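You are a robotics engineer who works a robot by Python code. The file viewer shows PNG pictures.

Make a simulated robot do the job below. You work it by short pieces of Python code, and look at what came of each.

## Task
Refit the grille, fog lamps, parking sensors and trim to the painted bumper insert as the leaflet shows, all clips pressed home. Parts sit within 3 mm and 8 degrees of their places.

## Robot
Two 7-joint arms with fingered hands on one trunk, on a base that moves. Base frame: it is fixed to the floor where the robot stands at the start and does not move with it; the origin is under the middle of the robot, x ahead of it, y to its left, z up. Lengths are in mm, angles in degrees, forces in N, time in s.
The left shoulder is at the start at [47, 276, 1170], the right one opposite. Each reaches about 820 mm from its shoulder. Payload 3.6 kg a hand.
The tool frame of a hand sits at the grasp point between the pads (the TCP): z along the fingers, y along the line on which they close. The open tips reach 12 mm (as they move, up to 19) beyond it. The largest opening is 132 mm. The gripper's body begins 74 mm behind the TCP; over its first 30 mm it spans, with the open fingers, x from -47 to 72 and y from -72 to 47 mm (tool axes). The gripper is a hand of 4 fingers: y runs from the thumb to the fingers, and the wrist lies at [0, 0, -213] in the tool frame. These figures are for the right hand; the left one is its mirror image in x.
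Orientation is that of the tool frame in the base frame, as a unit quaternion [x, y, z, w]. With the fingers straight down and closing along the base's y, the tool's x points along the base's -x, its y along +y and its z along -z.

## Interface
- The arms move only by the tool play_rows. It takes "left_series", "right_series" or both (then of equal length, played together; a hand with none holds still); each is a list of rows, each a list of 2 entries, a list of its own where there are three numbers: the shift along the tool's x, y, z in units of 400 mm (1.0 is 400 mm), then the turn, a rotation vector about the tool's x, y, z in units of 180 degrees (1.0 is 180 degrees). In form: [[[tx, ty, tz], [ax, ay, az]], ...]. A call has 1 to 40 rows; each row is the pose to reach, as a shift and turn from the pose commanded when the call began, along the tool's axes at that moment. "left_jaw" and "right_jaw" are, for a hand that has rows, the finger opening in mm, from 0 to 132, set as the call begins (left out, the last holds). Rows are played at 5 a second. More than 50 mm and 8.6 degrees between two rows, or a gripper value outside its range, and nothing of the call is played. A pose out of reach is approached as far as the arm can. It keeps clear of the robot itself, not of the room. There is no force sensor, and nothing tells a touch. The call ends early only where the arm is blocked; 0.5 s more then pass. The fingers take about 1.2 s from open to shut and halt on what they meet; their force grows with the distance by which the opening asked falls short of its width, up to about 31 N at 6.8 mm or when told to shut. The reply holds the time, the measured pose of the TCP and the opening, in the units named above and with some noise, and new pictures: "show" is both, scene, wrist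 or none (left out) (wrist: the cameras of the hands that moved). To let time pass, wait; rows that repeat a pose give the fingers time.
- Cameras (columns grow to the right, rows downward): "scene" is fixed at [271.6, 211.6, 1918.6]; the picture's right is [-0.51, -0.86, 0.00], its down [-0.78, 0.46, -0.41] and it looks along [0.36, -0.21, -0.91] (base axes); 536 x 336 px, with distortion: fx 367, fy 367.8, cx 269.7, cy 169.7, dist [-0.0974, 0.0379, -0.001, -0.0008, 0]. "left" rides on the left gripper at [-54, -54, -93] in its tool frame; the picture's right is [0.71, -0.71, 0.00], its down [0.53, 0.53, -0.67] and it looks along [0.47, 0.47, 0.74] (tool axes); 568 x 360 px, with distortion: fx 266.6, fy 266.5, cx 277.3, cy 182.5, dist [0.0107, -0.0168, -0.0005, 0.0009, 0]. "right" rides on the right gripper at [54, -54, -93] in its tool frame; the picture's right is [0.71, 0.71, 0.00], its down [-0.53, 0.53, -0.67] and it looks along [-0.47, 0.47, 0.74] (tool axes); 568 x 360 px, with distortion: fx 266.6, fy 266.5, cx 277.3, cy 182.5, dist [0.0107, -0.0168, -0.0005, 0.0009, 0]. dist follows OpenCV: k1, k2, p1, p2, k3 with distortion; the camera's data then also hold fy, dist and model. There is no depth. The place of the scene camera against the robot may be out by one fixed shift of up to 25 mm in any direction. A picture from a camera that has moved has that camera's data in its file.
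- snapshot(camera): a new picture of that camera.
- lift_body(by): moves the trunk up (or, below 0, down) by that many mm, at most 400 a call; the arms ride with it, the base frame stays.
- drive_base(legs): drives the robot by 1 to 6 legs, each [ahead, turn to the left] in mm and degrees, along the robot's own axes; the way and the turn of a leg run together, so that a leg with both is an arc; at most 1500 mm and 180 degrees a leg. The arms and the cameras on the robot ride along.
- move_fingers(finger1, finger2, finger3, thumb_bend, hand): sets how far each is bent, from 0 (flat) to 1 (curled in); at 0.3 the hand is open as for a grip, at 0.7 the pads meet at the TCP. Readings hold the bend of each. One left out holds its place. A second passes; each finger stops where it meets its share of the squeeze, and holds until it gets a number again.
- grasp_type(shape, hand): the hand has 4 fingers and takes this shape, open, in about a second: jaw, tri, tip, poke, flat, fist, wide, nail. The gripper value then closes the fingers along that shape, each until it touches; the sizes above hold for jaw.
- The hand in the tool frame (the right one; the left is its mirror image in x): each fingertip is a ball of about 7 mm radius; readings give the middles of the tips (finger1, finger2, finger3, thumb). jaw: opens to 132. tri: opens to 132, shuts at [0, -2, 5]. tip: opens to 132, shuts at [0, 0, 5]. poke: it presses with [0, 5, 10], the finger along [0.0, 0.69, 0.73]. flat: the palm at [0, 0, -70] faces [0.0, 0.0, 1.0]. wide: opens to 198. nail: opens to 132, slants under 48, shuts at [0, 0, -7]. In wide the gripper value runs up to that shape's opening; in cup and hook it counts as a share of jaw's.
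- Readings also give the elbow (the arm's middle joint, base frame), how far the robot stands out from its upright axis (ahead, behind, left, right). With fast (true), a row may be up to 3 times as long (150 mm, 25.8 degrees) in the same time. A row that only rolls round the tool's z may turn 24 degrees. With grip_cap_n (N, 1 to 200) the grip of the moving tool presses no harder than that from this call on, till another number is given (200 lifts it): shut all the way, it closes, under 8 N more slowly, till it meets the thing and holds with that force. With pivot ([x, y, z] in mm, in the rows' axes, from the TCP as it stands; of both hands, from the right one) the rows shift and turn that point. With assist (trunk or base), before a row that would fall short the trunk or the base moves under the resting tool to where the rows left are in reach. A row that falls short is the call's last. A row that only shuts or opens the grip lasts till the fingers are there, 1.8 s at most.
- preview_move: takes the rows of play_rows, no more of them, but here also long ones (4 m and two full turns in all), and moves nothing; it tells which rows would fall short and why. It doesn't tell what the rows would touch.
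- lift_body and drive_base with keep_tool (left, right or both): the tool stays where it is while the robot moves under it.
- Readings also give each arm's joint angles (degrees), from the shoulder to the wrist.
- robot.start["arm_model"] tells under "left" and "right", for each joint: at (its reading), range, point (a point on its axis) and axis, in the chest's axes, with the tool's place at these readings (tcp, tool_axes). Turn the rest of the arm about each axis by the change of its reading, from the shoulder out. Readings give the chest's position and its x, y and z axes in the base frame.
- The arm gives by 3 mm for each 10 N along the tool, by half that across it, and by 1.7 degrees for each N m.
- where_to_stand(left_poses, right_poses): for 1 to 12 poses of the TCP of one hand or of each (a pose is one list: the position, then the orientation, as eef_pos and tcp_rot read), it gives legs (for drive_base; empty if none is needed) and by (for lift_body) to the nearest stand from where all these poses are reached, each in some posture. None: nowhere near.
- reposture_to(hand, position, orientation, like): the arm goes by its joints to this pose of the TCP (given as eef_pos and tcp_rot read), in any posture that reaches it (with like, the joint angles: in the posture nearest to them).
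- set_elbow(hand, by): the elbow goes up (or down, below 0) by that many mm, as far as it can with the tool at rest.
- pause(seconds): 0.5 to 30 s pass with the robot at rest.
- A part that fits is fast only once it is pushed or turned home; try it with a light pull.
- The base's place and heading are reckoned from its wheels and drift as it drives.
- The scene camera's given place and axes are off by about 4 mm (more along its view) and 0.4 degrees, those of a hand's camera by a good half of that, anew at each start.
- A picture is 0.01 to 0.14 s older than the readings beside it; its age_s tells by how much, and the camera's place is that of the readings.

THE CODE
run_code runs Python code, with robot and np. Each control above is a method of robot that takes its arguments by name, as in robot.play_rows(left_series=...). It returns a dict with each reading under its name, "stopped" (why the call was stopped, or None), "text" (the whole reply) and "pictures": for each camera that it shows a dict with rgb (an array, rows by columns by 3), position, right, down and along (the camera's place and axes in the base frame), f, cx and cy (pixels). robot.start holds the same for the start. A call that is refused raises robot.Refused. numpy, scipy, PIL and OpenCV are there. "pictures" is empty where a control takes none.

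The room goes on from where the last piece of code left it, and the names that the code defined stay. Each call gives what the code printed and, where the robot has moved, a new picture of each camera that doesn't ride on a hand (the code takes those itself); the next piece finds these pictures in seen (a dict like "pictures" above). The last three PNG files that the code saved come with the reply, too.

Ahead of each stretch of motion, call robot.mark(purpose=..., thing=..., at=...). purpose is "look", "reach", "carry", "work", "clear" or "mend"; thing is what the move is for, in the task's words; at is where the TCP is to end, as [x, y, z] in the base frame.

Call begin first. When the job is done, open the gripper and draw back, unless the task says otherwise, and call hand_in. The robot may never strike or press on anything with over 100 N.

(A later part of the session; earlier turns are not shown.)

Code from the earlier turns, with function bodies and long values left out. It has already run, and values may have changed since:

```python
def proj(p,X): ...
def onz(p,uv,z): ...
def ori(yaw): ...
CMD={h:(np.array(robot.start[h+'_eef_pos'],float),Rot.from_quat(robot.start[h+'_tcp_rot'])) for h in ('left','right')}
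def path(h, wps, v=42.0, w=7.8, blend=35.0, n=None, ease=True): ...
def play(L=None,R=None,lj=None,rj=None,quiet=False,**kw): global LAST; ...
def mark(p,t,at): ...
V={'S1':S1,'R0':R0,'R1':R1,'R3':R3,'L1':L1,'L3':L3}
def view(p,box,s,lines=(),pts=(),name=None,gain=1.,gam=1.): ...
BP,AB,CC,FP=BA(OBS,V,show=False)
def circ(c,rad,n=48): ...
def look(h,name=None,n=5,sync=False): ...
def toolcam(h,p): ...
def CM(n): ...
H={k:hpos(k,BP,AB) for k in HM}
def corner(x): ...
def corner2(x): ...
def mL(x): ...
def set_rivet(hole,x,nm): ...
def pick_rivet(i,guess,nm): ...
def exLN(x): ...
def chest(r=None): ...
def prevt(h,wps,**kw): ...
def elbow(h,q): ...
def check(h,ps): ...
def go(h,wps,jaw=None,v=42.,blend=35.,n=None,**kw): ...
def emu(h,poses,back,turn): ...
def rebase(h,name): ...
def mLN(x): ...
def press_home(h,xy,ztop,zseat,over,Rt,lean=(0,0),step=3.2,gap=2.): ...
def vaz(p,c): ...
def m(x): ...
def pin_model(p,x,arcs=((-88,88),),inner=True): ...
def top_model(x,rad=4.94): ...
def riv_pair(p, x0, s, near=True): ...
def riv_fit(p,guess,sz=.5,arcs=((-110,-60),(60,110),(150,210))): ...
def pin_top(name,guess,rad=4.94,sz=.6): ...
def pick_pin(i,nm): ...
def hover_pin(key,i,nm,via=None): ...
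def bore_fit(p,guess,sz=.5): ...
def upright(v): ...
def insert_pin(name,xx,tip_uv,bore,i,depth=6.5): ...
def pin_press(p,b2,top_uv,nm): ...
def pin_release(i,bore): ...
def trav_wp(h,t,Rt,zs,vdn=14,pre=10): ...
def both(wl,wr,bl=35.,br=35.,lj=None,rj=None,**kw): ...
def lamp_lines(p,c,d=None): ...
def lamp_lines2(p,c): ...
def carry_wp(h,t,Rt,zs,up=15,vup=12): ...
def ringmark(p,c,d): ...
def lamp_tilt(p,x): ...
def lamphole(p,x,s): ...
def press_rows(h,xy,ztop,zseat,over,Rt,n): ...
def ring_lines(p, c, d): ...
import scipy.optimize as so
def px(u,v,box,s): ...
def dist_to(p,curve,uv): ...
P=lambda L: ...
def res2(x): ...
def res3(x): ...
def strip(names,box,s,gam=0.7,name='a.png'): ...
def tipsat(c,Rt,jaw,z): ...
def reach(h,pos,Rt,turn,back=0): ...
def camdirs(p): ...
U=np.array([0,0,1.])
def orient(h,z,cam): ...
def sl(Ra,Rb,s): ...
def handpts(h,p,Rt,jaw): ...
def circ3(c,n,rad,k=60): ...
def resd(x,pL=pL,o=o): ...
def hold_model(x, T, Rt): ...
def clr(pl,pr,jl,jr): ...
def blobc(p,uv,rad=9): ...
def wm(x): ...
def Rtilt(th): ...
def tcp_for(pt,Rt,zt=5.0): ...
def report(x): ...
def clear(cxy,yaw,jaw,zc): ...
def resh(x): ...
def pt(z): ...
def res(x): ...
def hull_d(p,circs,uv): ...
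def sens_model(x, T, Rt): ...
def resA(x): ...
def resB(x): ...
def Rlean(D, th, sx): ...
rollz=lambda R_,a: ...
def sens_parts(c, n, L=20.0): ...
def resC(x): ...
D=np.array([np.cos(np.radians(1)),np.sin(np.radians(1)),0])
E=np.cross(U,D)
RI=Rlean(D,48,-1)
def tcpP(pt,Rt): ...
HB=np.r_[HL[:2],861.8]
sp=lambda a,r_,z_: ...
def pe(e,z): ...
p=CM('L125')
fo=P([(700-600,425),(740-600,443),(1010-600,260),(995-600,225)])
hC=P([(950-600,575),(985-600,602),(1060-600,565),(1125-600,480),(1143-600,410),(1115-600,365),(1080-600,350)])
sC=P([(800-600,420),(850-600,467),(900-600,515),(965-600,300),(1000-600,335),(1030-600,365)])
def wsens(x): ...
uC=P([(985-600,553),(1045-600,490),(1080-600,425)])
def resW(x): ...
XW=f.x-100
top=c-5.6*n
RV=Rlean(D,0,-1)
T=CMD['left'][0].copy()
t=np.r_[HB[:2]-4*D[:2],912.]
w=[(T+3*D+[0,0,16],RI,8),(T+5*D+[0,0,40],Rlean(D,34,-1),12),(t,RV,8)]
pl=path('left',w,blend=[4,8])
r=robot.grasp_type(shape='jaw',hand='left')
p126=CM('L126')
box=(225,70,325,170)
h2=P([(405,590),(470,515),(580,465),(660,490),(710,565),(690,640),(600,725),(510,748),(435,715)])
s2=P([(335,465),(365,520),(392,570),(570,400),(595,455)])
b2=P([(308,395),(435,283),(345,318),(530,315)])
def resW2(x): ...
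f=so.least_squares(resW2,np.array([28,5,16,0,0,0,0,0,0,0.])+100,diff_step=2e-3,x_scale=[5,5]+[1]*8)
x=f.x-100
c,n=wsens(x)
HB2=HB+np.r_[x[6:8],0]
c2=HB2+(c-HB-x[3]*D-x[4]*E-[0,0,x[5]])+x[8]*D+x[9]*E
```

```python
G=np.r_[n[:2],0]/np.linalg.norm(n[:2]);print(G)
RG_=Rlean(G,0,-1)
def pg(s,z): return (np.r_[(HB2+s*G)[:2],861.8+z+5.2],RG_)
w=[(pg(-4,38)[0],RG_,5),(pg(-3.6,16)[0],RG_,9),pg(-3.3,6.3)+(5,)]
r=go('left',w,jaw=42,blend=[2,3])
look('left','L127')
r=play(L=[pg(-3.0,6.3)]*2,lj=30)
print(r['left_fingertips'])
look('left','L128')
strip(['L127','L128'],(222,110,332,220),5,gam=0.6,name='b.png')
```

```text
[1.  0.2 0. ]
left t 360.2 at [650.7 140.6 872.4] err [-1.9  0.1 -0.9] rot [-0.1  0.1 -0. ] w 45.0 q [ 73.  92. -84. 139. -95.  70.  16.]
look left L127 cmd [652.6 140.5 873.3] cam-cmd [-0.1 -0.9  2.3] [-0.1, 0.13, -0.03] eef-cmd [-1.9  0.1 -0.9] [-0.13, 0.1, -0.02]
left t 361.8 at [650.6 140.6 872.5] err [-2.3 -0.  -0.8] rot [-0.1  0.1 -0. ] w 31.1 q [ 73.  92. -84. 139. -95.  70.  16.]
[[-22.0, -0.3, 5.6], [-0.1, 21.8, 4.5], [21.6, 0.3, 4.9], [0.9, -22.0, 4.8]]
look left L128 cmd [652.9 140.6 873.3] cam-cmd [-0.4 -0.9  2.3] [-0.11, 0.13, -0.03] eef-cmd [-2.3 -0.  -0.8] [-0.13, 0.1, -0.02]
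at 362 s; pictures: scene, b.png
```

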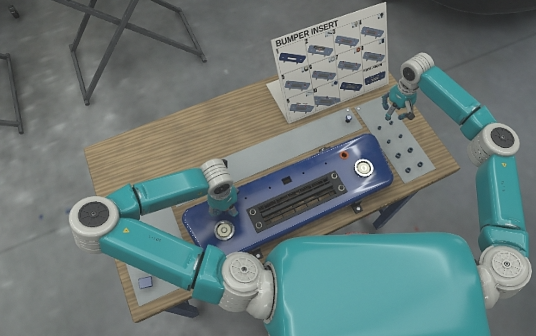

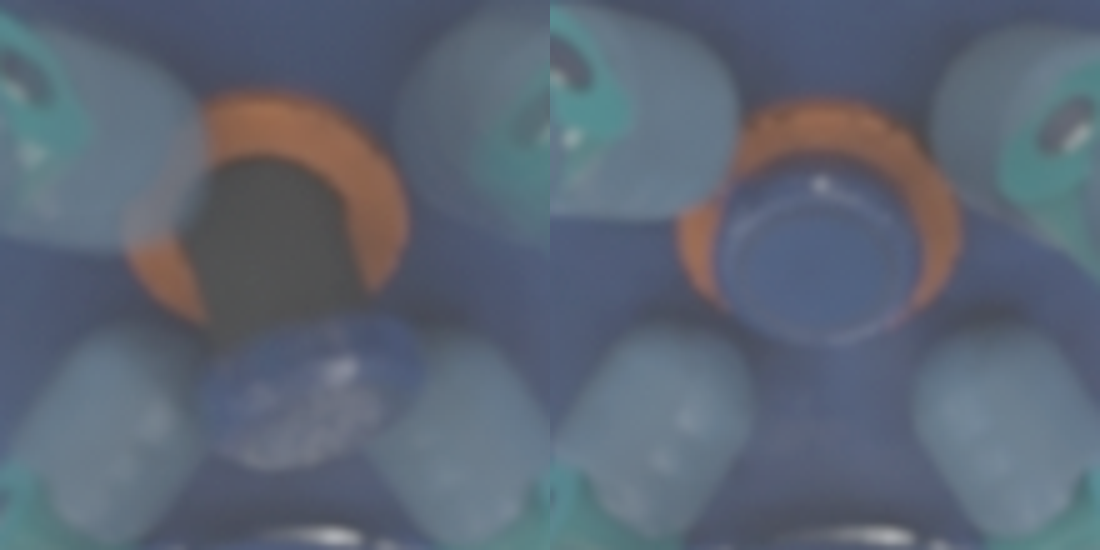

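```python
p=CM('L128');T=CMD['left'][0].copy()
box=(222,110,332,220);s=5
fo=P([(678-550,235),(963-550,235),(820-550,97)]);hf=P([(822-550,347),(717-550,255),(921-550,255)])
def res(x):
    return np.r_[dist_to(p,circ(np.r_[x[:2],861.3],14.1,200),fo),dist_to(p,circ(np.r_[x[:2],x[2]],10.2,200),hf)]
f=so.least_squares(res,np.r_[HB2[:2],868]);print(f.x,np.round(f.fun,1))
cxy=f.x[:2].copy()
def pt(z): return (np.r_[cxy,z],RG_)
mark('work','parking sensor',np.r_[cxy,872.])
r=play(L=[(T+[0,0,5],RG_),pt(886),pt(891)])
r=play(L=[pt(891),pt(890),pt(886),pt(882.5),pt(879),pt(875.5),pt(872.3)],lj=0,grip_cap_n=12)
print(r['stopped'],r['left_fingertips'])
mark('clear','parking sensor',np.r_[cxy,915.])
r=play(L=[pt(879),pt(895),pt(918)])
look('left','L129');p=CM('L129')
view(p,(228,55,328,155),9,[proj(p,circ(np.r_[cxy,861.8],14.1)),proj(p,circ(np.r_[cxy,866],10.2))],name='b.png',gam=0.6)
```

```text
[655.3 140.9 868. ] [ 0.1  0.3  0.3 -0.  -1.  -1.1]
left t 362.9 at [654.1 141.1 891.7] err [-1.2  0.2  0.7] rot [-0.1  0.1 -0. ] w 31.3 q [ 75.  94. -82. 139. -91.  72.  14.]
left t 365.6 at [653.9 139.7 882.3] err [-1.4 -1.2 10. ] rot [-0.3 -0.3 -0.1] w 0.0 q [ 74.  93. -83. 138. -93.  71.  15.]
None [[-7.1, 0.3, 5.4], [0.2, 4.9, 6.0], [6.3, -0.2, 6.7], [-0.5, -5.0, 5.9]]
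left t 366.6 at [654.2 139.4 918.3] err [-1.1 -1.5  0.3] rot [-0.1 -0.   0.1] w 0.0 q [ 77.  96. -79. 139. -86.  75.  13.]
look left L129 cmd [655.3 140.9 918. ] cam-cmd [-0.8  1.6  0.8] [-0.2, 0.08, 0.07] eef-cmd [-1.1 -1.5  0.3] [-0.11, -0.01, 0.09]
at 367 s; pictures: scene, b.png
```

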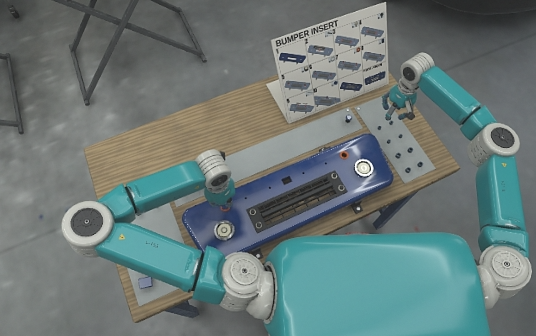

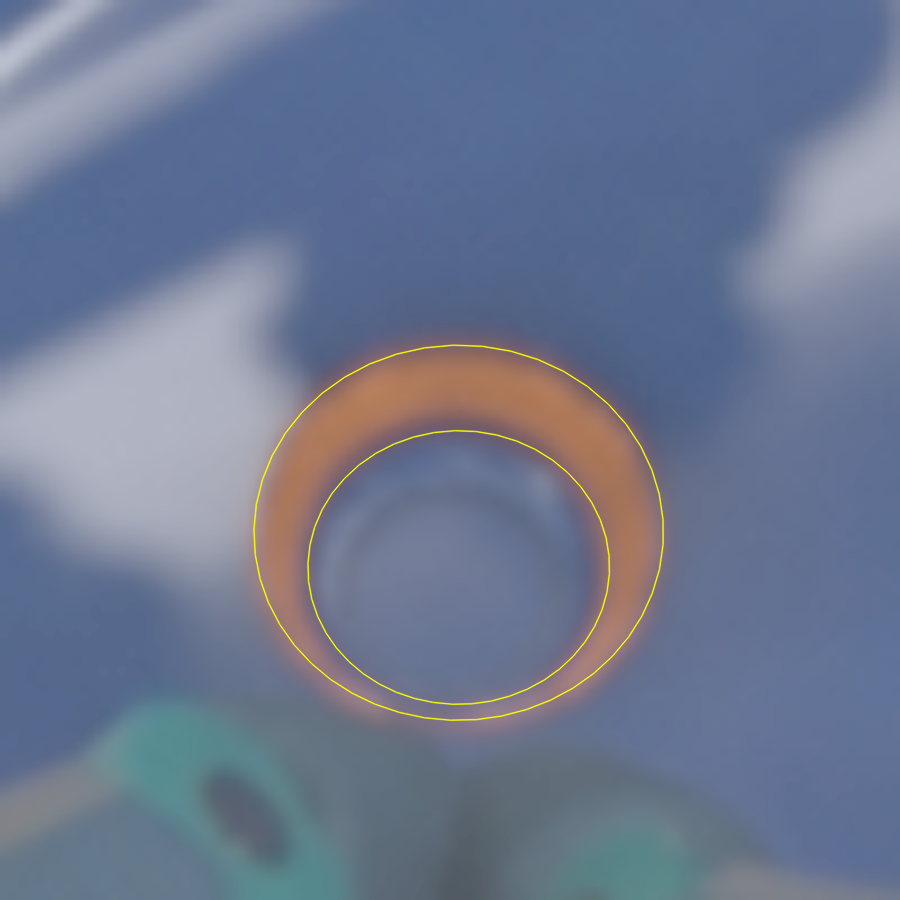

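```python
mark('reach','parking sensor',[733.7,-386,821])
r=robot.drive_base(legs=[[0,15]]);LAST=r
print(r['stopped'],r['robot x, y, heading'],r['left_eef_pos'],r['right_eef_pos'],r['right_joint angles'],r['left_joint angles'])
look('left','L130');rebase('left','L130')
look('right','R78');rebase('right','R78')
pR=CM('R78');pL=CM('L130')
view(pR,(0,0,568,360),2,[proj(pR,circ(np.array([733.7,-386.1,825]),10.4))],name='a.png',gam=0.8)
view(pL,(0,0,568,360),2,[proj(pL,circ(np.r_[cxy,861.8],14.1))],name='b.png',gam=0.7)
```

```text
None [218.7, -14.7, -14.5] [599.0, 236.6, 919.1] [751.3, -369.5, 905.6] [84.2, 35.0, -70.7, 53.7, 88.2, -88.9, -10.5] [77.4, 95.7, -78.9, 139.4, -86.0, 74.8, 12.9]
look left L130 cmd [655.3 140.9 918. ] cam-cmd [-54.8  96.6   3.2] [-0.23, -0.06, 15.18] eef-cmd [-56.3  95.7   1.1] [-0.11, -0.01, 15.03]
look right R78 cmd [ 642. -484.  905.] cam-cmd [110.7 114.6   0.1] [0.28, -0.14, 15.17] eef-cmd [109.3 114.5   0.6] [0.27, -0.21, 15.22]
at 368 s; pictures: scene, a.png, b.png
```

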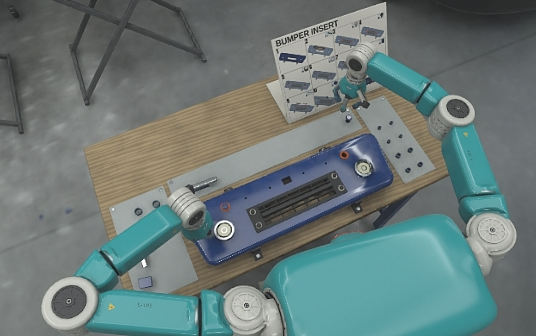

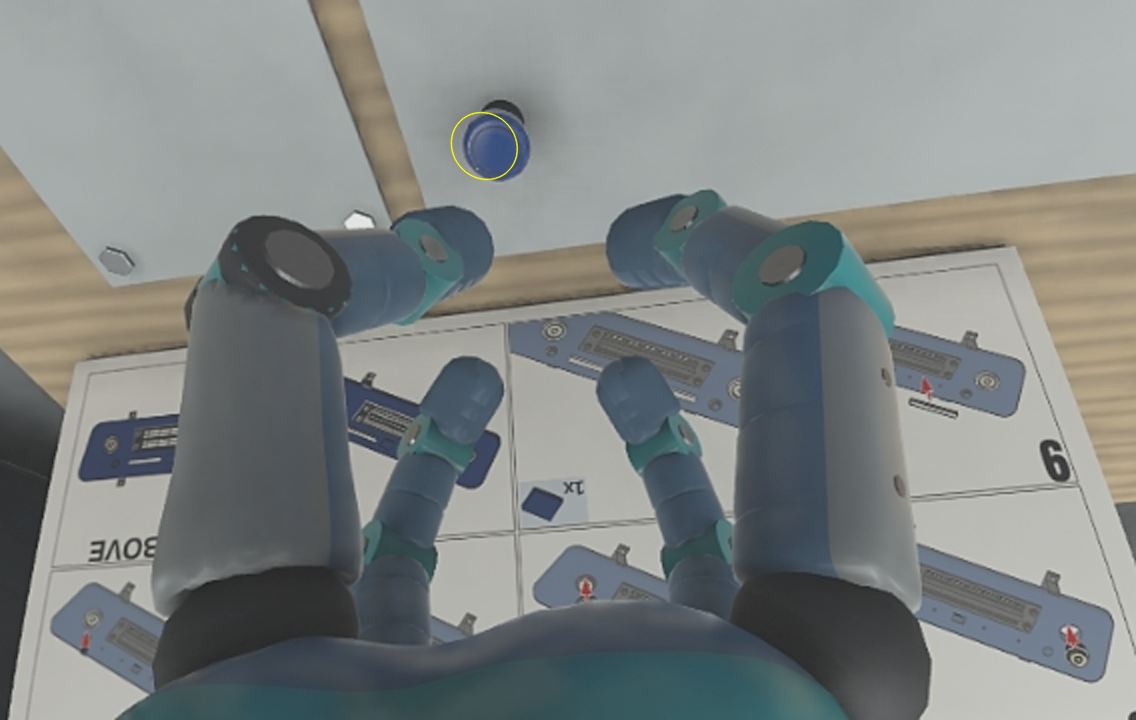

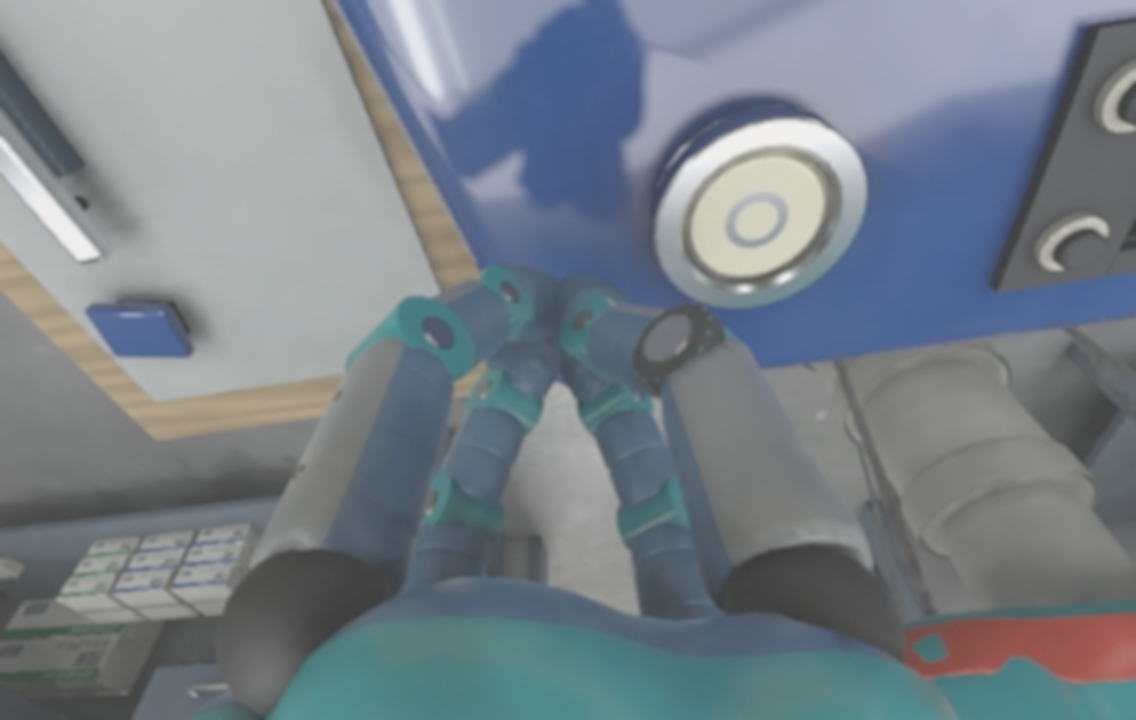

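```python
S2=onz(pR,np.array([(497/2,149/2)]),825.5)[0];print(S2)
lm=onz(pL,np.array([(757/2,219/2)]),870.3)[0];print('lamp',lm)
RRs=orient('right',-U,-np.array([np.cos(np.radians(-14.3)),np.sin(np.radians(-14.3)),0]))
print((RRs.inv()*CMD['right'][1]).as_rotvec(degrees=True))
RS=ori(BP[3]+45);print(RS.apply([-1,-1,0]))
tl=np.array([683.,427.,880.]);tr=np.r_[S2[:2],856.]
wl=[(np.array([660.,380.,915.]),RS,40),(tl,RS,14)]
wr=[(tr+[0,0,22],RRs,10),(tr,RRs,7)]
r=both(wl,wr,[30],[8],lj=40,grip_cap_n=20)
look('left','L131');look('right','R79')
pR=CM('R79');pL=CM('L131')
c=S2-[0,0,4.9]
view(pR,(230,80,325,180),9,[proj(pR,q) for q in sum(sens_parts(c,-U,19.),[])],name='a.png',gam=0.8)
view(pL,(140,0,420,280),4,[],name='b.png',gam=0.8)
```

```text
[ 735.4 -382.1  825.5]
lamp [589.  179.  870.3]
[-0.3  0.2 -0.1]
[ 1.4 -0.1  0. ]
left t 370.9 at [681.7 428.  878. ] err [-1.3  1.  -2. ] rot [-0.1  0.2 -0.3] w 38.4 q [ 64. 108. -84. 109. -79.  64. -23.]
right t 370.9 at [ 736.1 -383.7  856.1] err [ 0.7 -1.6  0.1] rot [-0.1  0.3  0.1] w 40.4 q [ 79.  37. -71.  58.  86. -85.  -9.]
look left L131 cmd [683. 427. 880.] cam-cmd [1.4 0.1 0. ] [0.0, 0.23, -0.22] eef-cmd [-1.3  1.  -2. ] [-0.08, 0.22, -0.32]
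look right R79 cmd [ 735.4 -382.1  856. ] cam-cmd [ 0.6 -1.  -1.2] [-0.2, 0.33, 0.06] eef-cmd [ 0.7 -1.6  0.1] [-0.09, 0.31, 0.12]
at 371 s; pictures: scene, a.png, b.png
```

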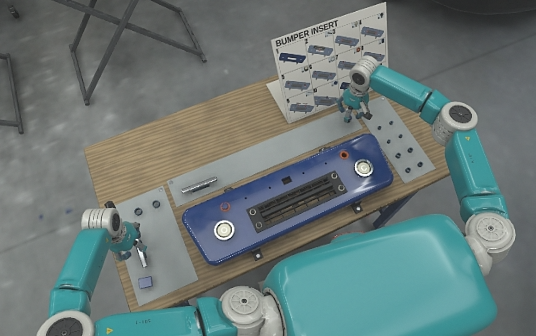

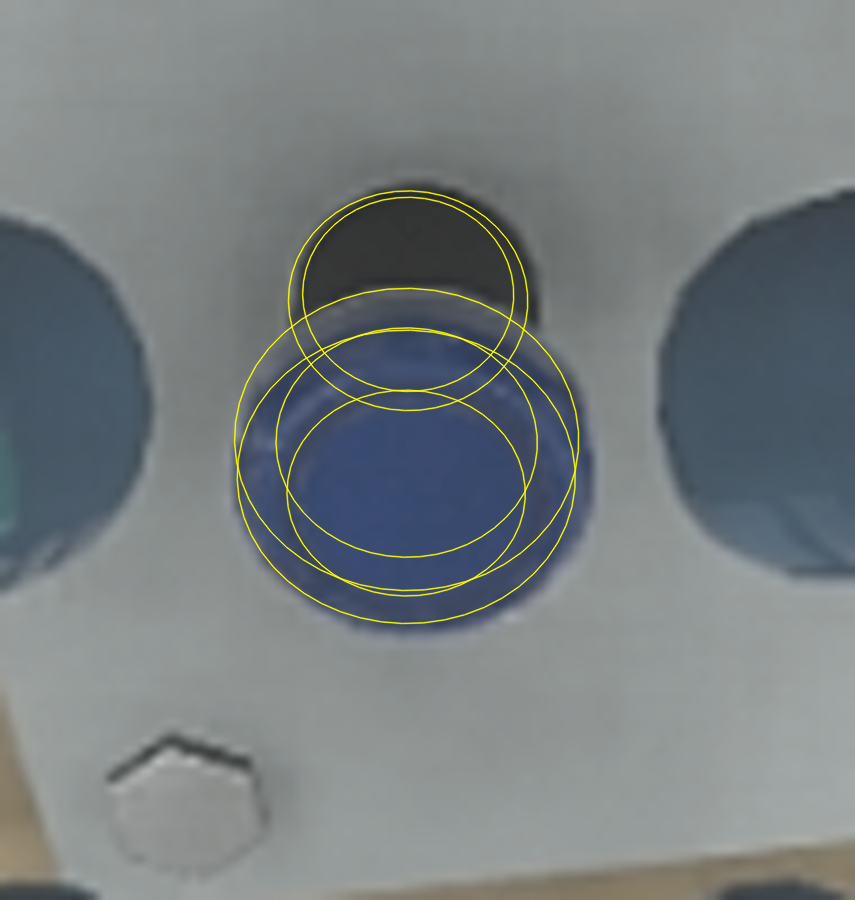

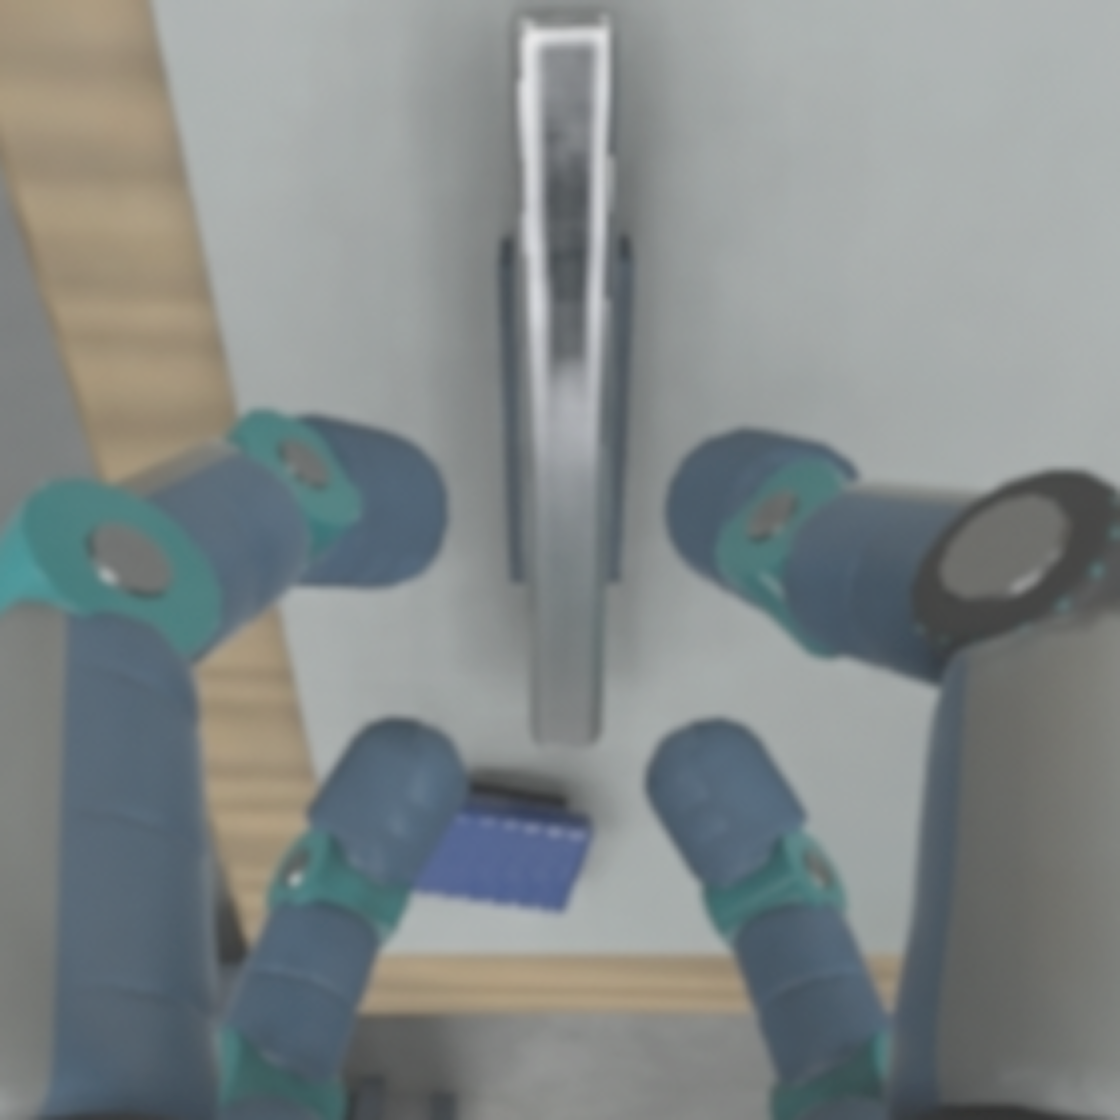

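```python
rtR,alR=camdirs(pR)
t=np.r_[S2[:2]+0.45*rtR-0.4*alR,822.0]
r=go('right',[(t+[0,0,20],RRs,7),(t,RRs,5)],blend=2)
look('right','R80');p=CM('R80')
c=np.r_[t[:2],822.3]
view(p,(225,115,325,215),9,[proj(p,q) for q in sum(sens_parts(c,-U,20.),[])],name='a.png',gam=0.8)
```

```text
right t 372.9 at [ 735.5 -381.5  822. ] err [0.4 0.1 0. ] rot [-0.1  0.3  0.1] w 40.4 q [ 76.  35. -72.  56.  84. -82. -10.]
look right R80 cmd [ 735.1 -381.6  822. ] cam-cmd [ 0.3 -0.4 -0.5] [-0.07, 0.26, 0.16] eef-cmd [0.4 0.1 0. ] [-0.09, 0.31, 0.12]
at 373 s; pictures: scene, a.png
```

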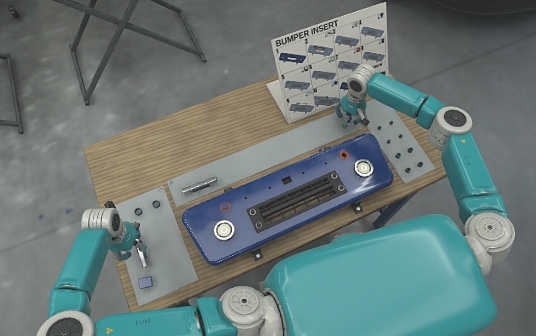

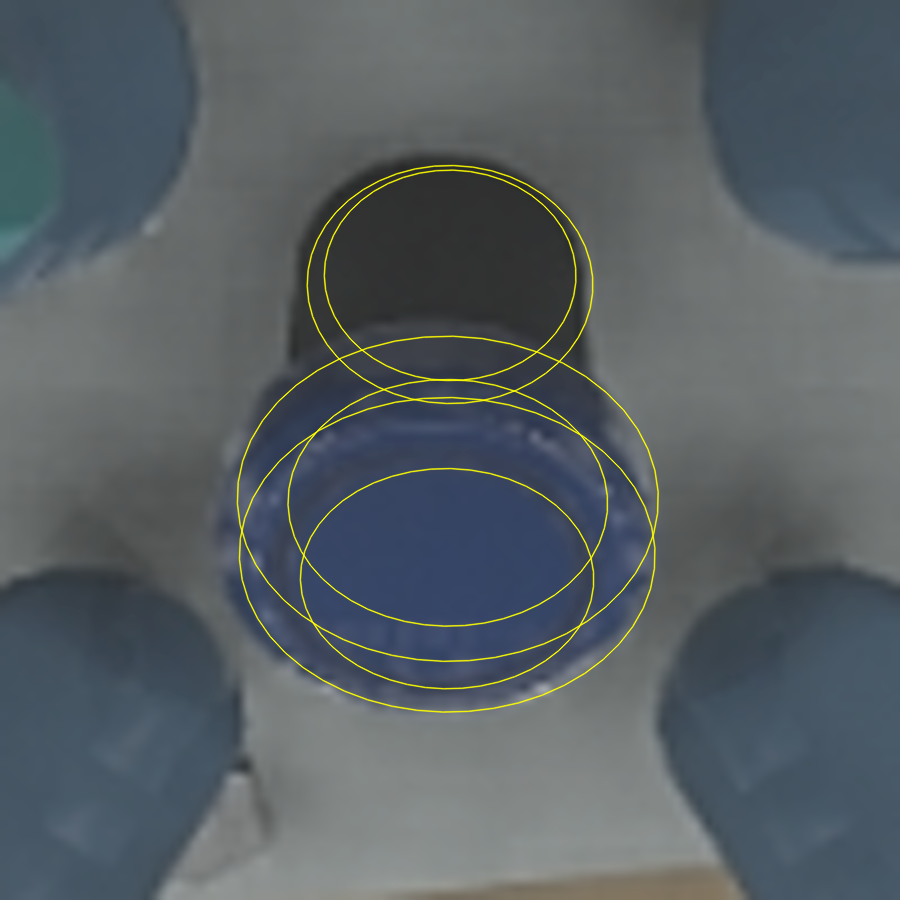

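```python
print(CMD)
print(RRs if not hasattr(RRs,'as_matrix') else RRs.as_matrix())
print(H)
```

```text
{'left': (array([683., 427., 880.]), Rotation.from_matrix(array([[-0.8, -0.6,  0. ],
                            [-0.6,  0.8,  0. ],
                            [-0. ,  0. , -1. ]]))), 'right': (array([ 735.1, -381.6,  822. ]), Rotation.from_matrix(array([[-0.5,  0.9,  0. ],
                            [ 0.9,  0.5,  0. ],
                            [ 0. ,  0. , -1. ]])))}
[[-0.5  0.9  0. ]
 [ 0.9  0.5  0. ]
 [ 0.   0.  -1. ]]
{'lampR': array([ 542.8, -286.5,  859.9]), 'lampL': array([589.3, 181.2, 859.9]), 'sensR': array([ 613.4, -263.3,  859.9]), 'sensL': array([654. , 144.7, 859.9]), 'rRF': array([ 568.3, -191.5,  859.9]), 'rRN': array([ 524.5, -187.2,  859.9]), 'rLF': array([595.6,  83.1, 859.9]), 'rLN': array([551.9,  87.5, 859.9]), 'tR1': array([ 628. , -117. ,  859.9]), 'tR2': array([ 620.1, -196.7,  859.9]), 'tL1': array([639.5,  -1.6, 859.9]), 'tL2': array([647.4,  78. , 859.9])}
at 373 s; pictures: none, as the robot has not moved
```

```python
view(CM('R80'),(140,0,420,280),3,name='a.png',gam=.7)
print(sorted(V.keys())[-60:])
```

```text
['R30', 'R31', 'R32', 'R33', 'R33b', 'R35', 'R36a', 'R36b', 'R37', 'R38', 'R39', 'R4', 'R40', 'R41', 'R42', 'R43', 'R44', 'R45', 'R5', 'R50', 'R51', 'R52', 'R53', 'R54', 'R55', 'R56', 'R57', 'R6', 'R60', 'R61', 'R62', 'R63', 'R64', 'R65', 'R66', 'R67', 'R68', 'R69', 'R7', 'R70', 'R71', 'R72', 'R73', 'R74', 'R75', 'R76', 'R77', 'R78', 'R79', 'R8', 'R80', 'R9', 'Ra3', 'Ra4', 'Rb3', 'Rb4', 'S0', 'S1', 'S2', 'tmp']
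at 373 s; pictures: a.png
```

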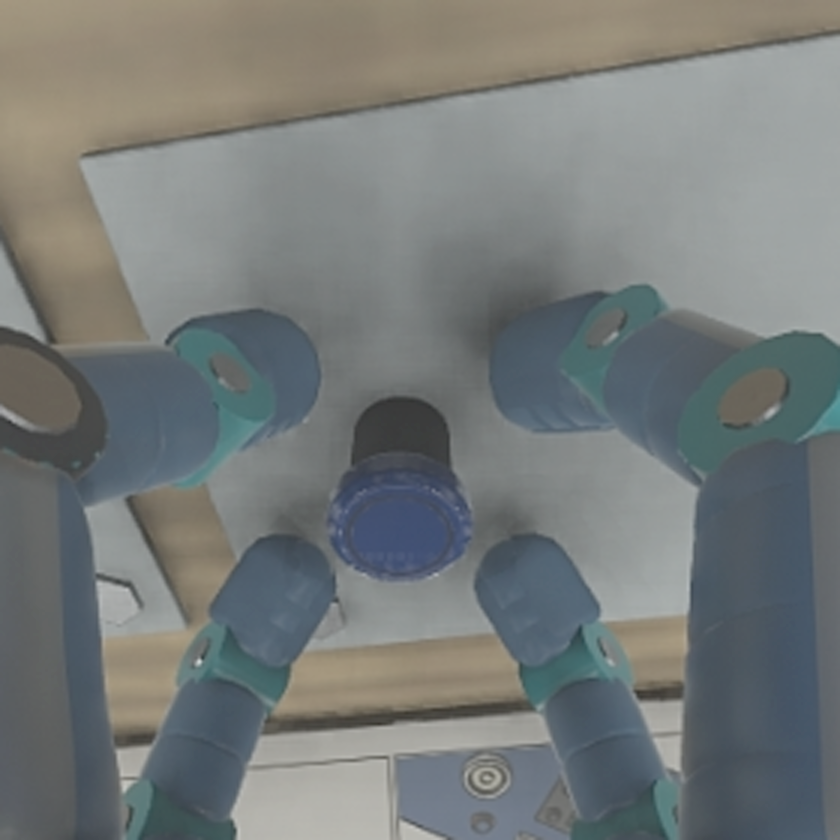

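```python
mark('reach','right parking sensor',CMD['right'][0])
r=play(R=[CMD['right']],rj=11.5,grip_cap_n=7)
print(r['right_fingertips'], r['right_width'])
look('right','R81')
view(CM('R81'),(200,80,360,240),5,name='a.png',gam=.7)
```

```text
right t 374.2 at [ 735.4 -381.8  822.1] err [ 0.3 -0.2  0.1] rot [-0.1  0.3  0.1] w 18.2 q [ 76.  35. -72.  56.  84. -82. -10.]
[[12.7, 0.0, 3.7], [-0.3, 10.9, 3.6], [-11.8, 0.4, 2.5], [0.4, -12.8, 4.1]] 18.2
look right R81 cmd [ 735.1 -381.6  822. ] cam-cmd [ 0.3 -0.7 -0.4] [-0.08, 0.26, 0.14] eef-cmd [ 0.3 -0.2  0.1] [-0.09, 0.31, 0.12]
at 374 s; pictures: scene, a.png
```

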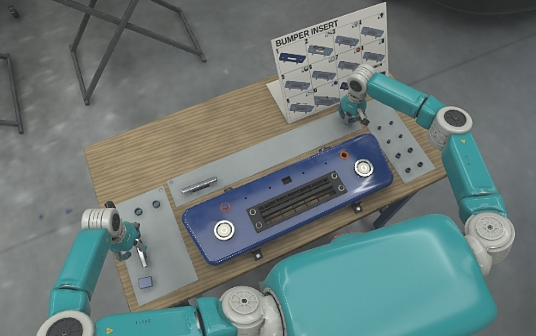

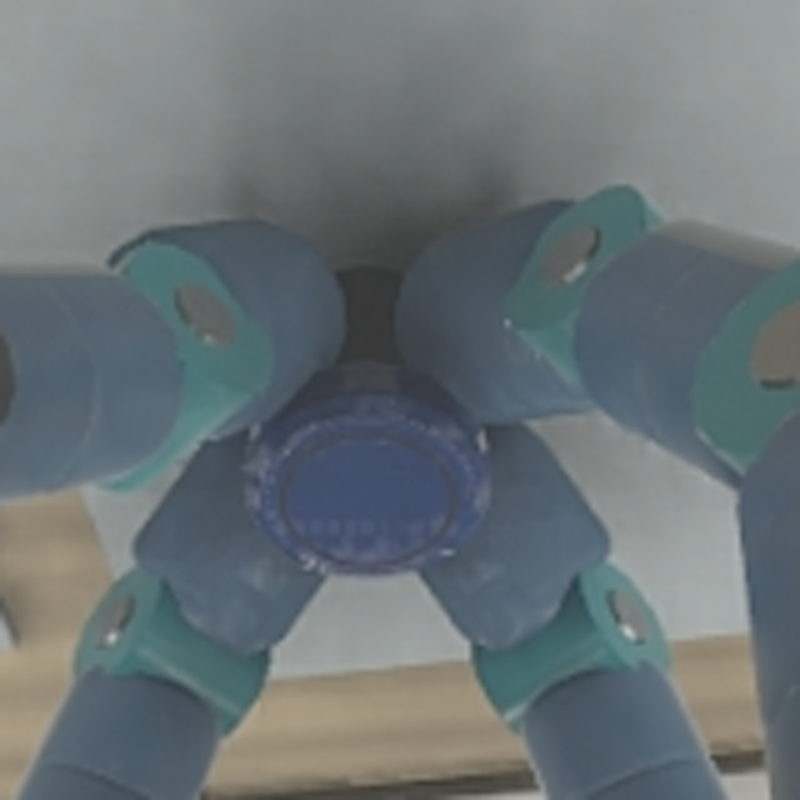

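```python
p=CM('R81');box=(200,80,360,240);s=5
T,Rt=CMD['right']
head=P([(245,480),(250,520),(280,555),(325,572),(370,576),(420,569),(465,543),(488,500),(488,460),(470,425),(430,398),(300,402),(265,432)])
top=P([(282,497),(300,540),(335,560),(370,566),(420,555),(450,525),(456,497),(440,460),(405,441),(370,436),(330,441),(297,462)])
stem=P([(345,270),(370,265),(395,270)])
def res(x):
    c=np.array(x[:3]);n=np.array([x[3],x[4],-1.]);n/=np.linalg.norm(n)
    hd,st=sens_parts(c,n)
    return np.r_[hull_d(p,hd,head[:9]),dist_to(p,circ3(c-5.6*n,n,x[5]),top),hull_d(p,st,stem)*.7,x[3]*3,x[4]*3,(x[5]-7.3)*1]
o=so.least_squares(res,[T[0],T[1],824,0,0,7.3],diff_step=None,x_scale=[1,1,1,.05,.05,1],jac='3-point')
print(np.round(o.x,3),np.round(o.fun,1))
c=o.x[:3];n=np.array([o.x[3],o.x[4],-1.]);n/=np.linalg.norm(n)
hd,st=sens_parts(c,n)
view(p,box,s,[proj(p,q) for q in hd+st],name='a.png',gam=.7)
print(c-T,(c+20*n)-T)
```

```text
[ 732.  -381.3  826.5    0.    -0.     7.1] [-0.2 -0.8 -0.5  0.4  0.7  0.2 -0.3 -0.2  0.2  0.1  0.4  0.4  0.1 -0.3 -0.2 -0.1 -0.3  0.2  0.3 -0.1 -0.2  0.5  0.1  0.1  0.  -0.1 -0.2]
[-3.1  0.3  4.5] [ -2.9  -0.4 -15.5]
at 374 s; pictures: a.png
```

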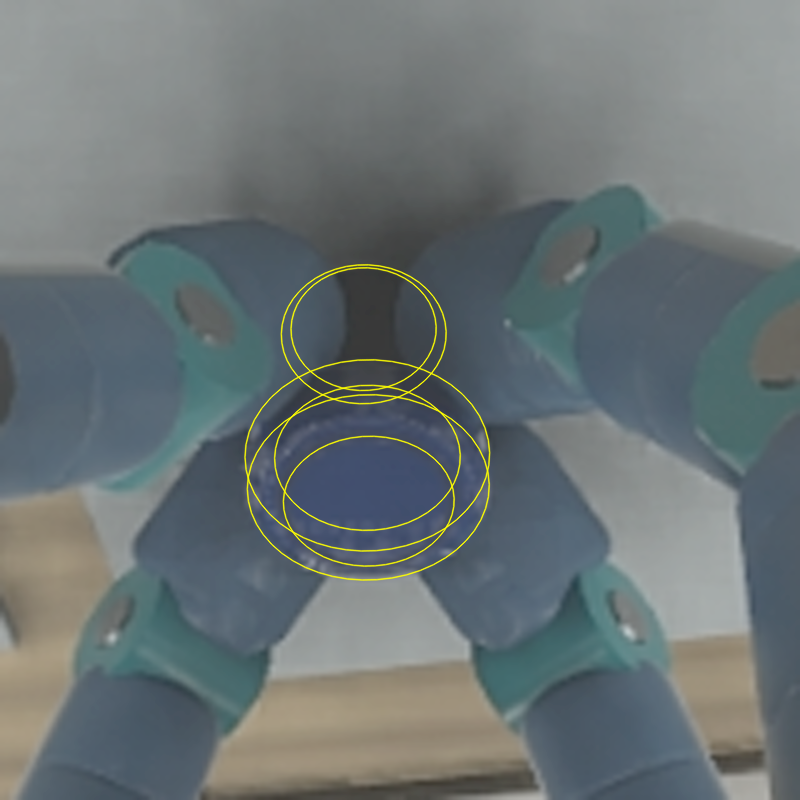

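```python
tgt=np.array([612.5,-264.,893.])
wp,bl=carry_wp('right',tgt,RRs,900,up=12,vup=8)
print(prevt('right',wp,blend=bl))
mark('carry','right parking sensor',tgt)
r=go('right',wp,blend=bl)
look('right','R82')
box=(190,40,370,240);s=5
view(CM('R82'),box,s,name='a.png',gam=.7)
print(r['right_fingertips'])
```

```text
every row is in reach
right t 376.4 at [ 612.2 -264.9  892. ] err [-0.3 -0.9 -1. ] rot [-0.2  0.3 -0. ] w 16.4 q [ 79.  45. -71. 103.  86. -89.  28.]
look right R82 cmd [ 612.5 -264.   893. ] cam-cmd [ 1.1 -2.  -0.6] [-0.25, 0.16, -0.03] eef-cmd [-0.3 -0.9 -1. ] [-0.24, 0.27, -0.03]
[[11.8, -0.4, 3.6], [-0.3, 10.9, 3.6], [-13.0, 0.2, 3.5], [0.4, -12.7, 5.2]]
at 376 s; pictures: scene, a.png
```

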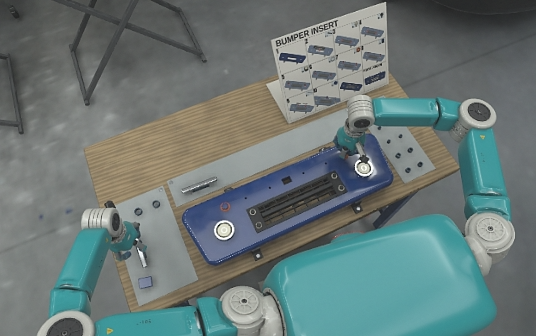

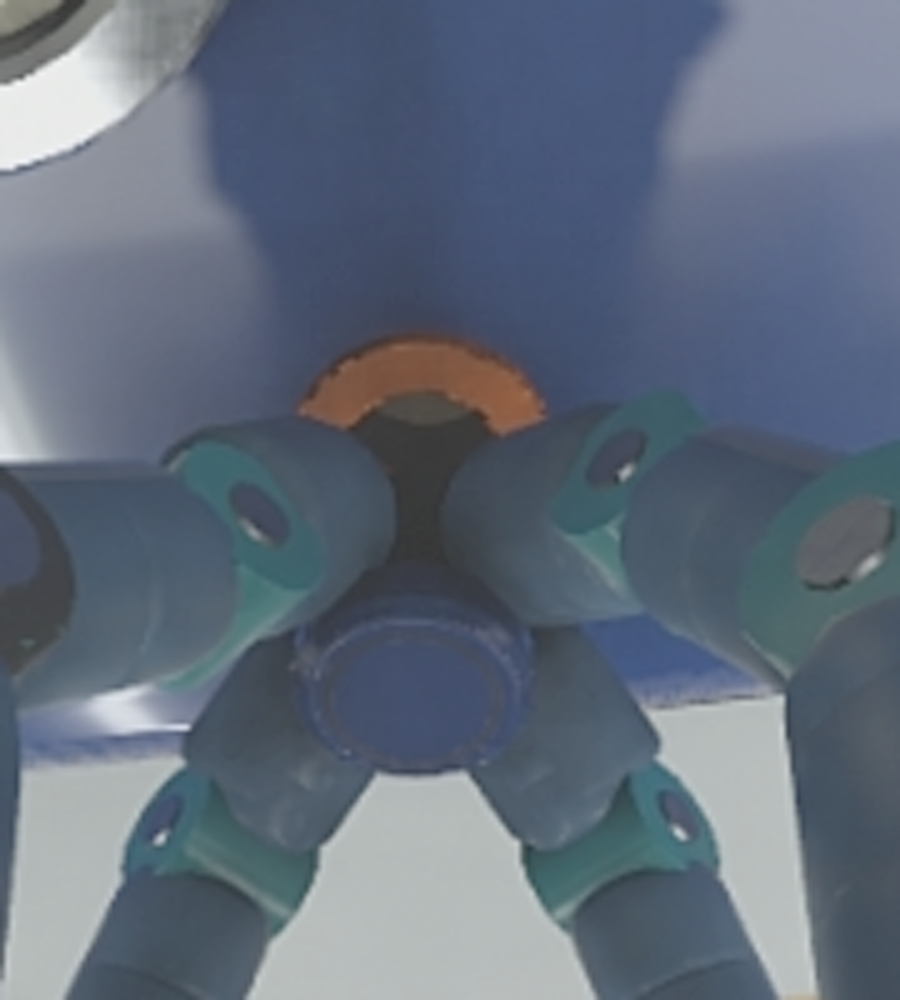

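```python
p=CM('R82');T,Rt=CMD['right']
view(p,(235,95,315,155),11,name='a.png',gam=.55)
outer=P([(299,412),(322,378),(350,357),(385,342),(420,339),(460,343),(495,358),(525,382),(547,413)])
inner=P([(350,426),(370,407),(395,395),(422,391),(450,395),(475,408),(500,433)])
for z in (861.5,862.5):
    def res(x): 
        c=np.r_[x[:2],z]
        return np.r_[dist_to(p,circ(c,x[2],120),outer),dist_to(p,circ(c,x[3],120),inner)]
    o=so.least_squares(res,[612,-264,14,8.5]);print(z,np.round(o.x,2).tolist(),np.round(o.fun,1))
    o=so.least_squares(lambda x:np.r_[res(x),(x[3]-8.45)*5],[612,-264,14,8.5]);print(z,np.round(o.x,2).tolist(),np.round(o.fun,1))
print(camdirs(p))
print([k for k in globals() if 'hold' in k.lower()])
```

```text
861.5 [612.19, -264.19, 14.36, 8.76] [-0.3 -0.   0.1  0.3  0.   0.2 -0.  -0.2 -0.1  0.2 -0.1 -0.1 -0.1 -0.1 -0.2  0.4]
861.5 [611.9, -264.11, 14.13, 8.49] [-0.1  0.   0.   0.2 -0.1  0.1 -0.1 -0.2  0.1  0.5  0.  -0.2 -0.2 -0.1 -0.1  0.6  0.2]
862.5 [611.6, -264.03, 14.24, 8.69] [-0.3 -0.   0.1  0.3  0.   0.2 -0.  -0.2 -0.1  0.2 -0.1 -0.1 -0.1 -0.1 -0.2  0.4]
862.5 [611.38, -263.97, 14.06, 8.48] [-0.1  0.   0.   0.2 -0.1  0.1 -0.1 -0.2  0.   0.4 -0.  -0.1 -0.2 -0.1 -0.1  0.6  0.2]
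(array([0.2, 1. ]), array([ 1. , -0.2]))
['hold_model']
at 376 s; pictures: a.png
```

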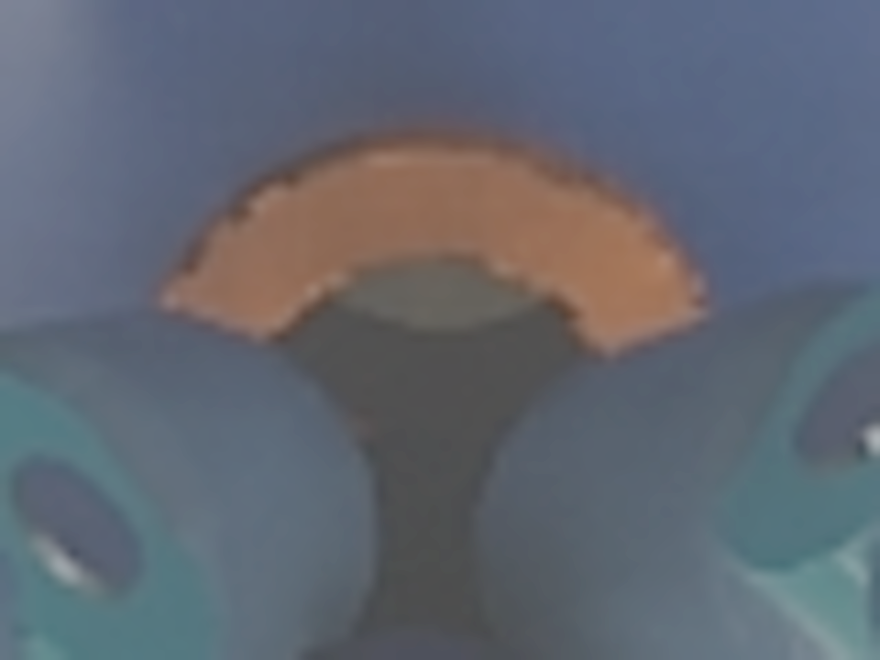

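```python
p1=CM('R81');T1=p1['cmd'][0]
box=(200,80,360,240);s=5
head1=P([(245,480),(250,520),(280,555),(325,572),(370,576),(420,569),(465,543),(488,500),(488,460)])
top1=P([(282,497),(300,540),(335,560),(370,566),(420,555),(450,525),(456,497),(440,460),(405,441),(370,436),(330,441),(297,462)])
stem1=P([(345,270),(370,265),(395,270)])
box=(190,40,370,240);s=5
top2=P([(330,700),(345,735),(380,757),(415,763),(455,755),(487,733),(503,700),(487,662),(455,644),(415,637),(380,644),(345,664)])
print(top1.mean(0),top2.mean(0))
for dz in (0.3,1.3,2.3):
    def res(x):
        n=np.array([x[2],x[3],-1.]);n/=np.linalg.norm(n);c=np.r_[x[:2],822.3+dz]
        hd,st=sens_parts(c,n)
        return np.r_[hull_d(p1,hd,head1)*.5,dist_to(p1,circ3(c-5.6*n,n,x[4]),top1),hull_d(p1,st,stem1)]
    o=so.least_squares(res,[T1[0],T1[1],0,0,7.3],x_scale=[1,1,.05,.05,1],jac='3-point',diff_step=1e-4)
    n=np.array([o.x[2],o.x[3],-1.]);n/=np.linalg.norm(n);c=np.r_[o.x[:2],822.3+dz]
    print(dz,np.round(o.x,3).tolist(),'head',np.round(c-T1,1),'mid',np.round(c+4*n-T1,1),'bottom',np.round(c+20*n-T1,1),o.cost)
view(p,(240,110,310,200),10,name='a.png',gain=2.0,gam=.9)
```

```text
[273.8 179.3] [272.9 179.5]
0.3 [735.187, -382.025, -0.024, -0.006, 7.6] head [ 0.1 -0.5  0.6] mid [-0.  -0.5 -3.4] bottom [ -0.4  -0.6 -19.4] 2.338467194499643
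1.3 [734.387, -381.802, -0.013, -0.009, 7.476] head [-0.7 -0.2  1.6] mid [-0.8 -0.3 -2.4] bottom [ -1.   -0.4 -18.4] 1.5312048742946087
2.3 [733.582, -381.596, -0.002, -0.015, 7.351] head [-1.5 -0.   2.6] mid [-1.5 -0.1 -1.4] bottom [ -1.6  -0.3 -17.4] 0.9832368744846005
at 376 s; pictures: a.png
```

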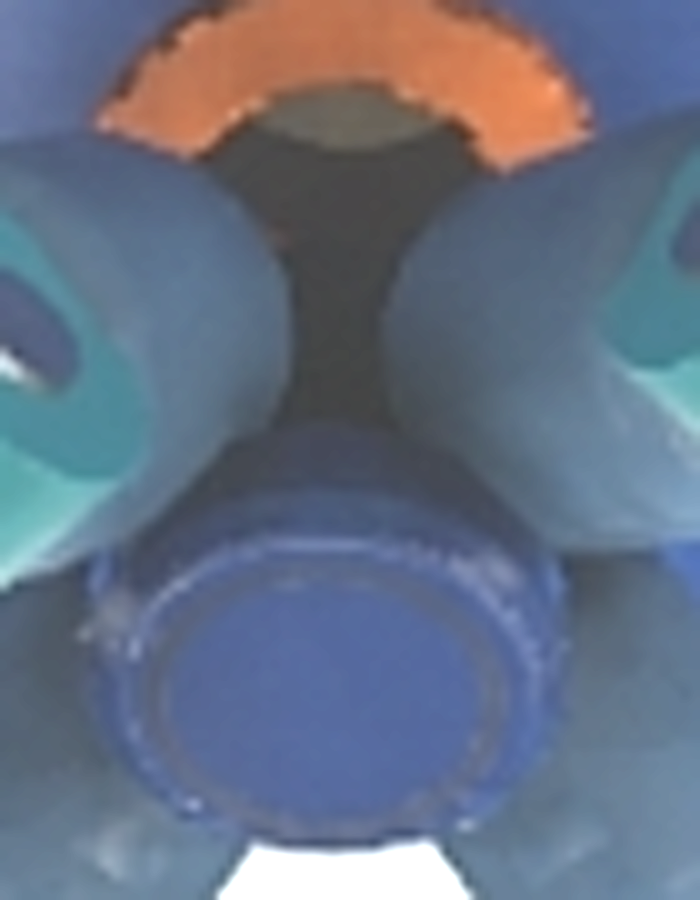

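```python
mark('carry','right parking sensor',[612.5,-263.4,875])
r=go('right',[([612.5,-263.4,884.],RRs,6)])
look('right','R83')
view(CM('R83'),(235,100,315,200),10,name='a.png',gain=1.8,gam=.9)
```

```text
right t 377.4 at [ 613.2 -264.4  883.7] err [ 0.7 -1.  -0.3] rot [-0.1  0.3  0.1] w 16.4 q [ 78.  45. -71. 102.  86. -88.  27.]
look right R83 cmd [ 612.5 -263.4  884. ] cam-cmd [ 0.2 -0.5 -0.5] [-0.1, 0.35, 0.07] eef-cmd [ 0.7 -1.  -0.3] [-0.09, 0.31, 0.12]
at 377 s; pictures: scene, a.png
```

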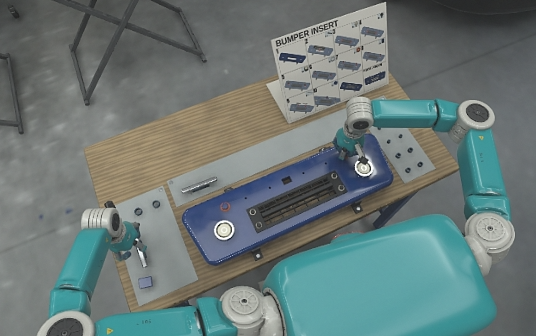

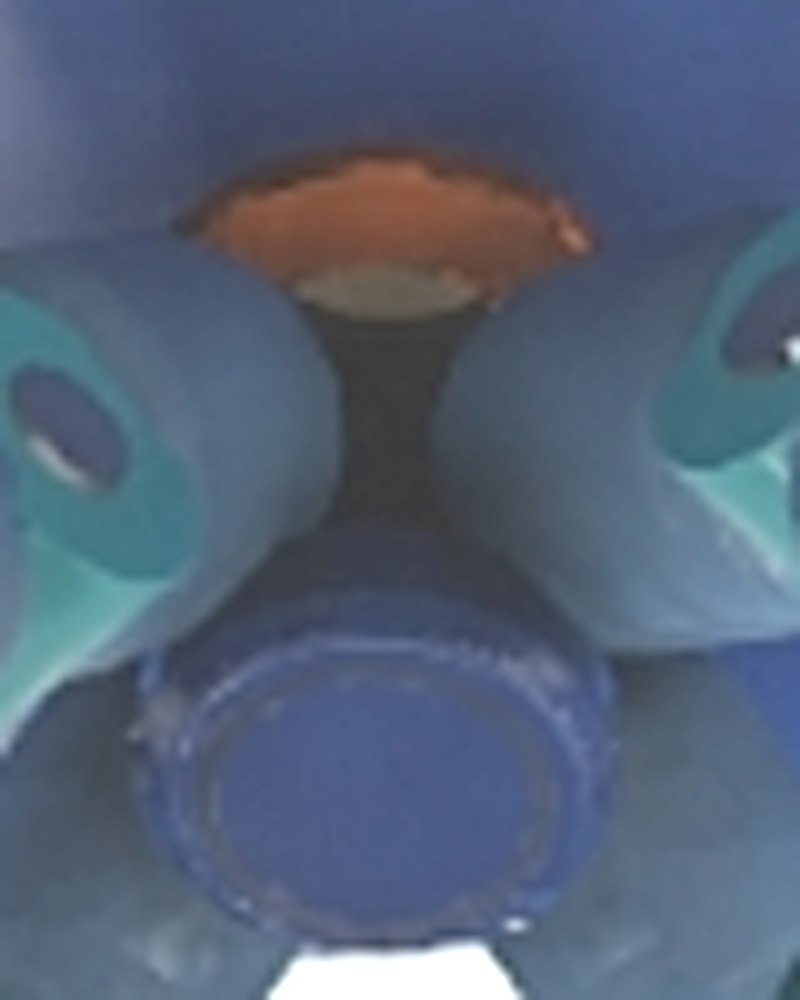

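```python
r=go('right',[([612.5,-263.3,875.],RRs,3.5)])
look('right','R84')
print(r['right_fingertips'])
strip(['R83','R84'],(235,100,315,200),7,gam=.55)
```

```text
right t 378.5 at [ 612.5 -262.6  878.5] err [0.  0.7 3.5] rot [-0.3  0.   0.1] w 17.9 q [ 78.  44. -72. 102.  85. -88.  28.]
look right R84 cmd [ 612.5 -263.3  875. ] cam-cmd [ 1.2 -1.2  3.2] [-0.21, 0.08, 0.04] eef-cmd [0.  0.7 3.5] [-0.26, 0.01, 0.07]
[[12.5, -0.7, 2.9], [0.2, 11.3, 3.0], [-13.0, 0.2, 3.5], [0.3, -14.2, 3.8]]
at 378 s; pictures: scene, a.png
```

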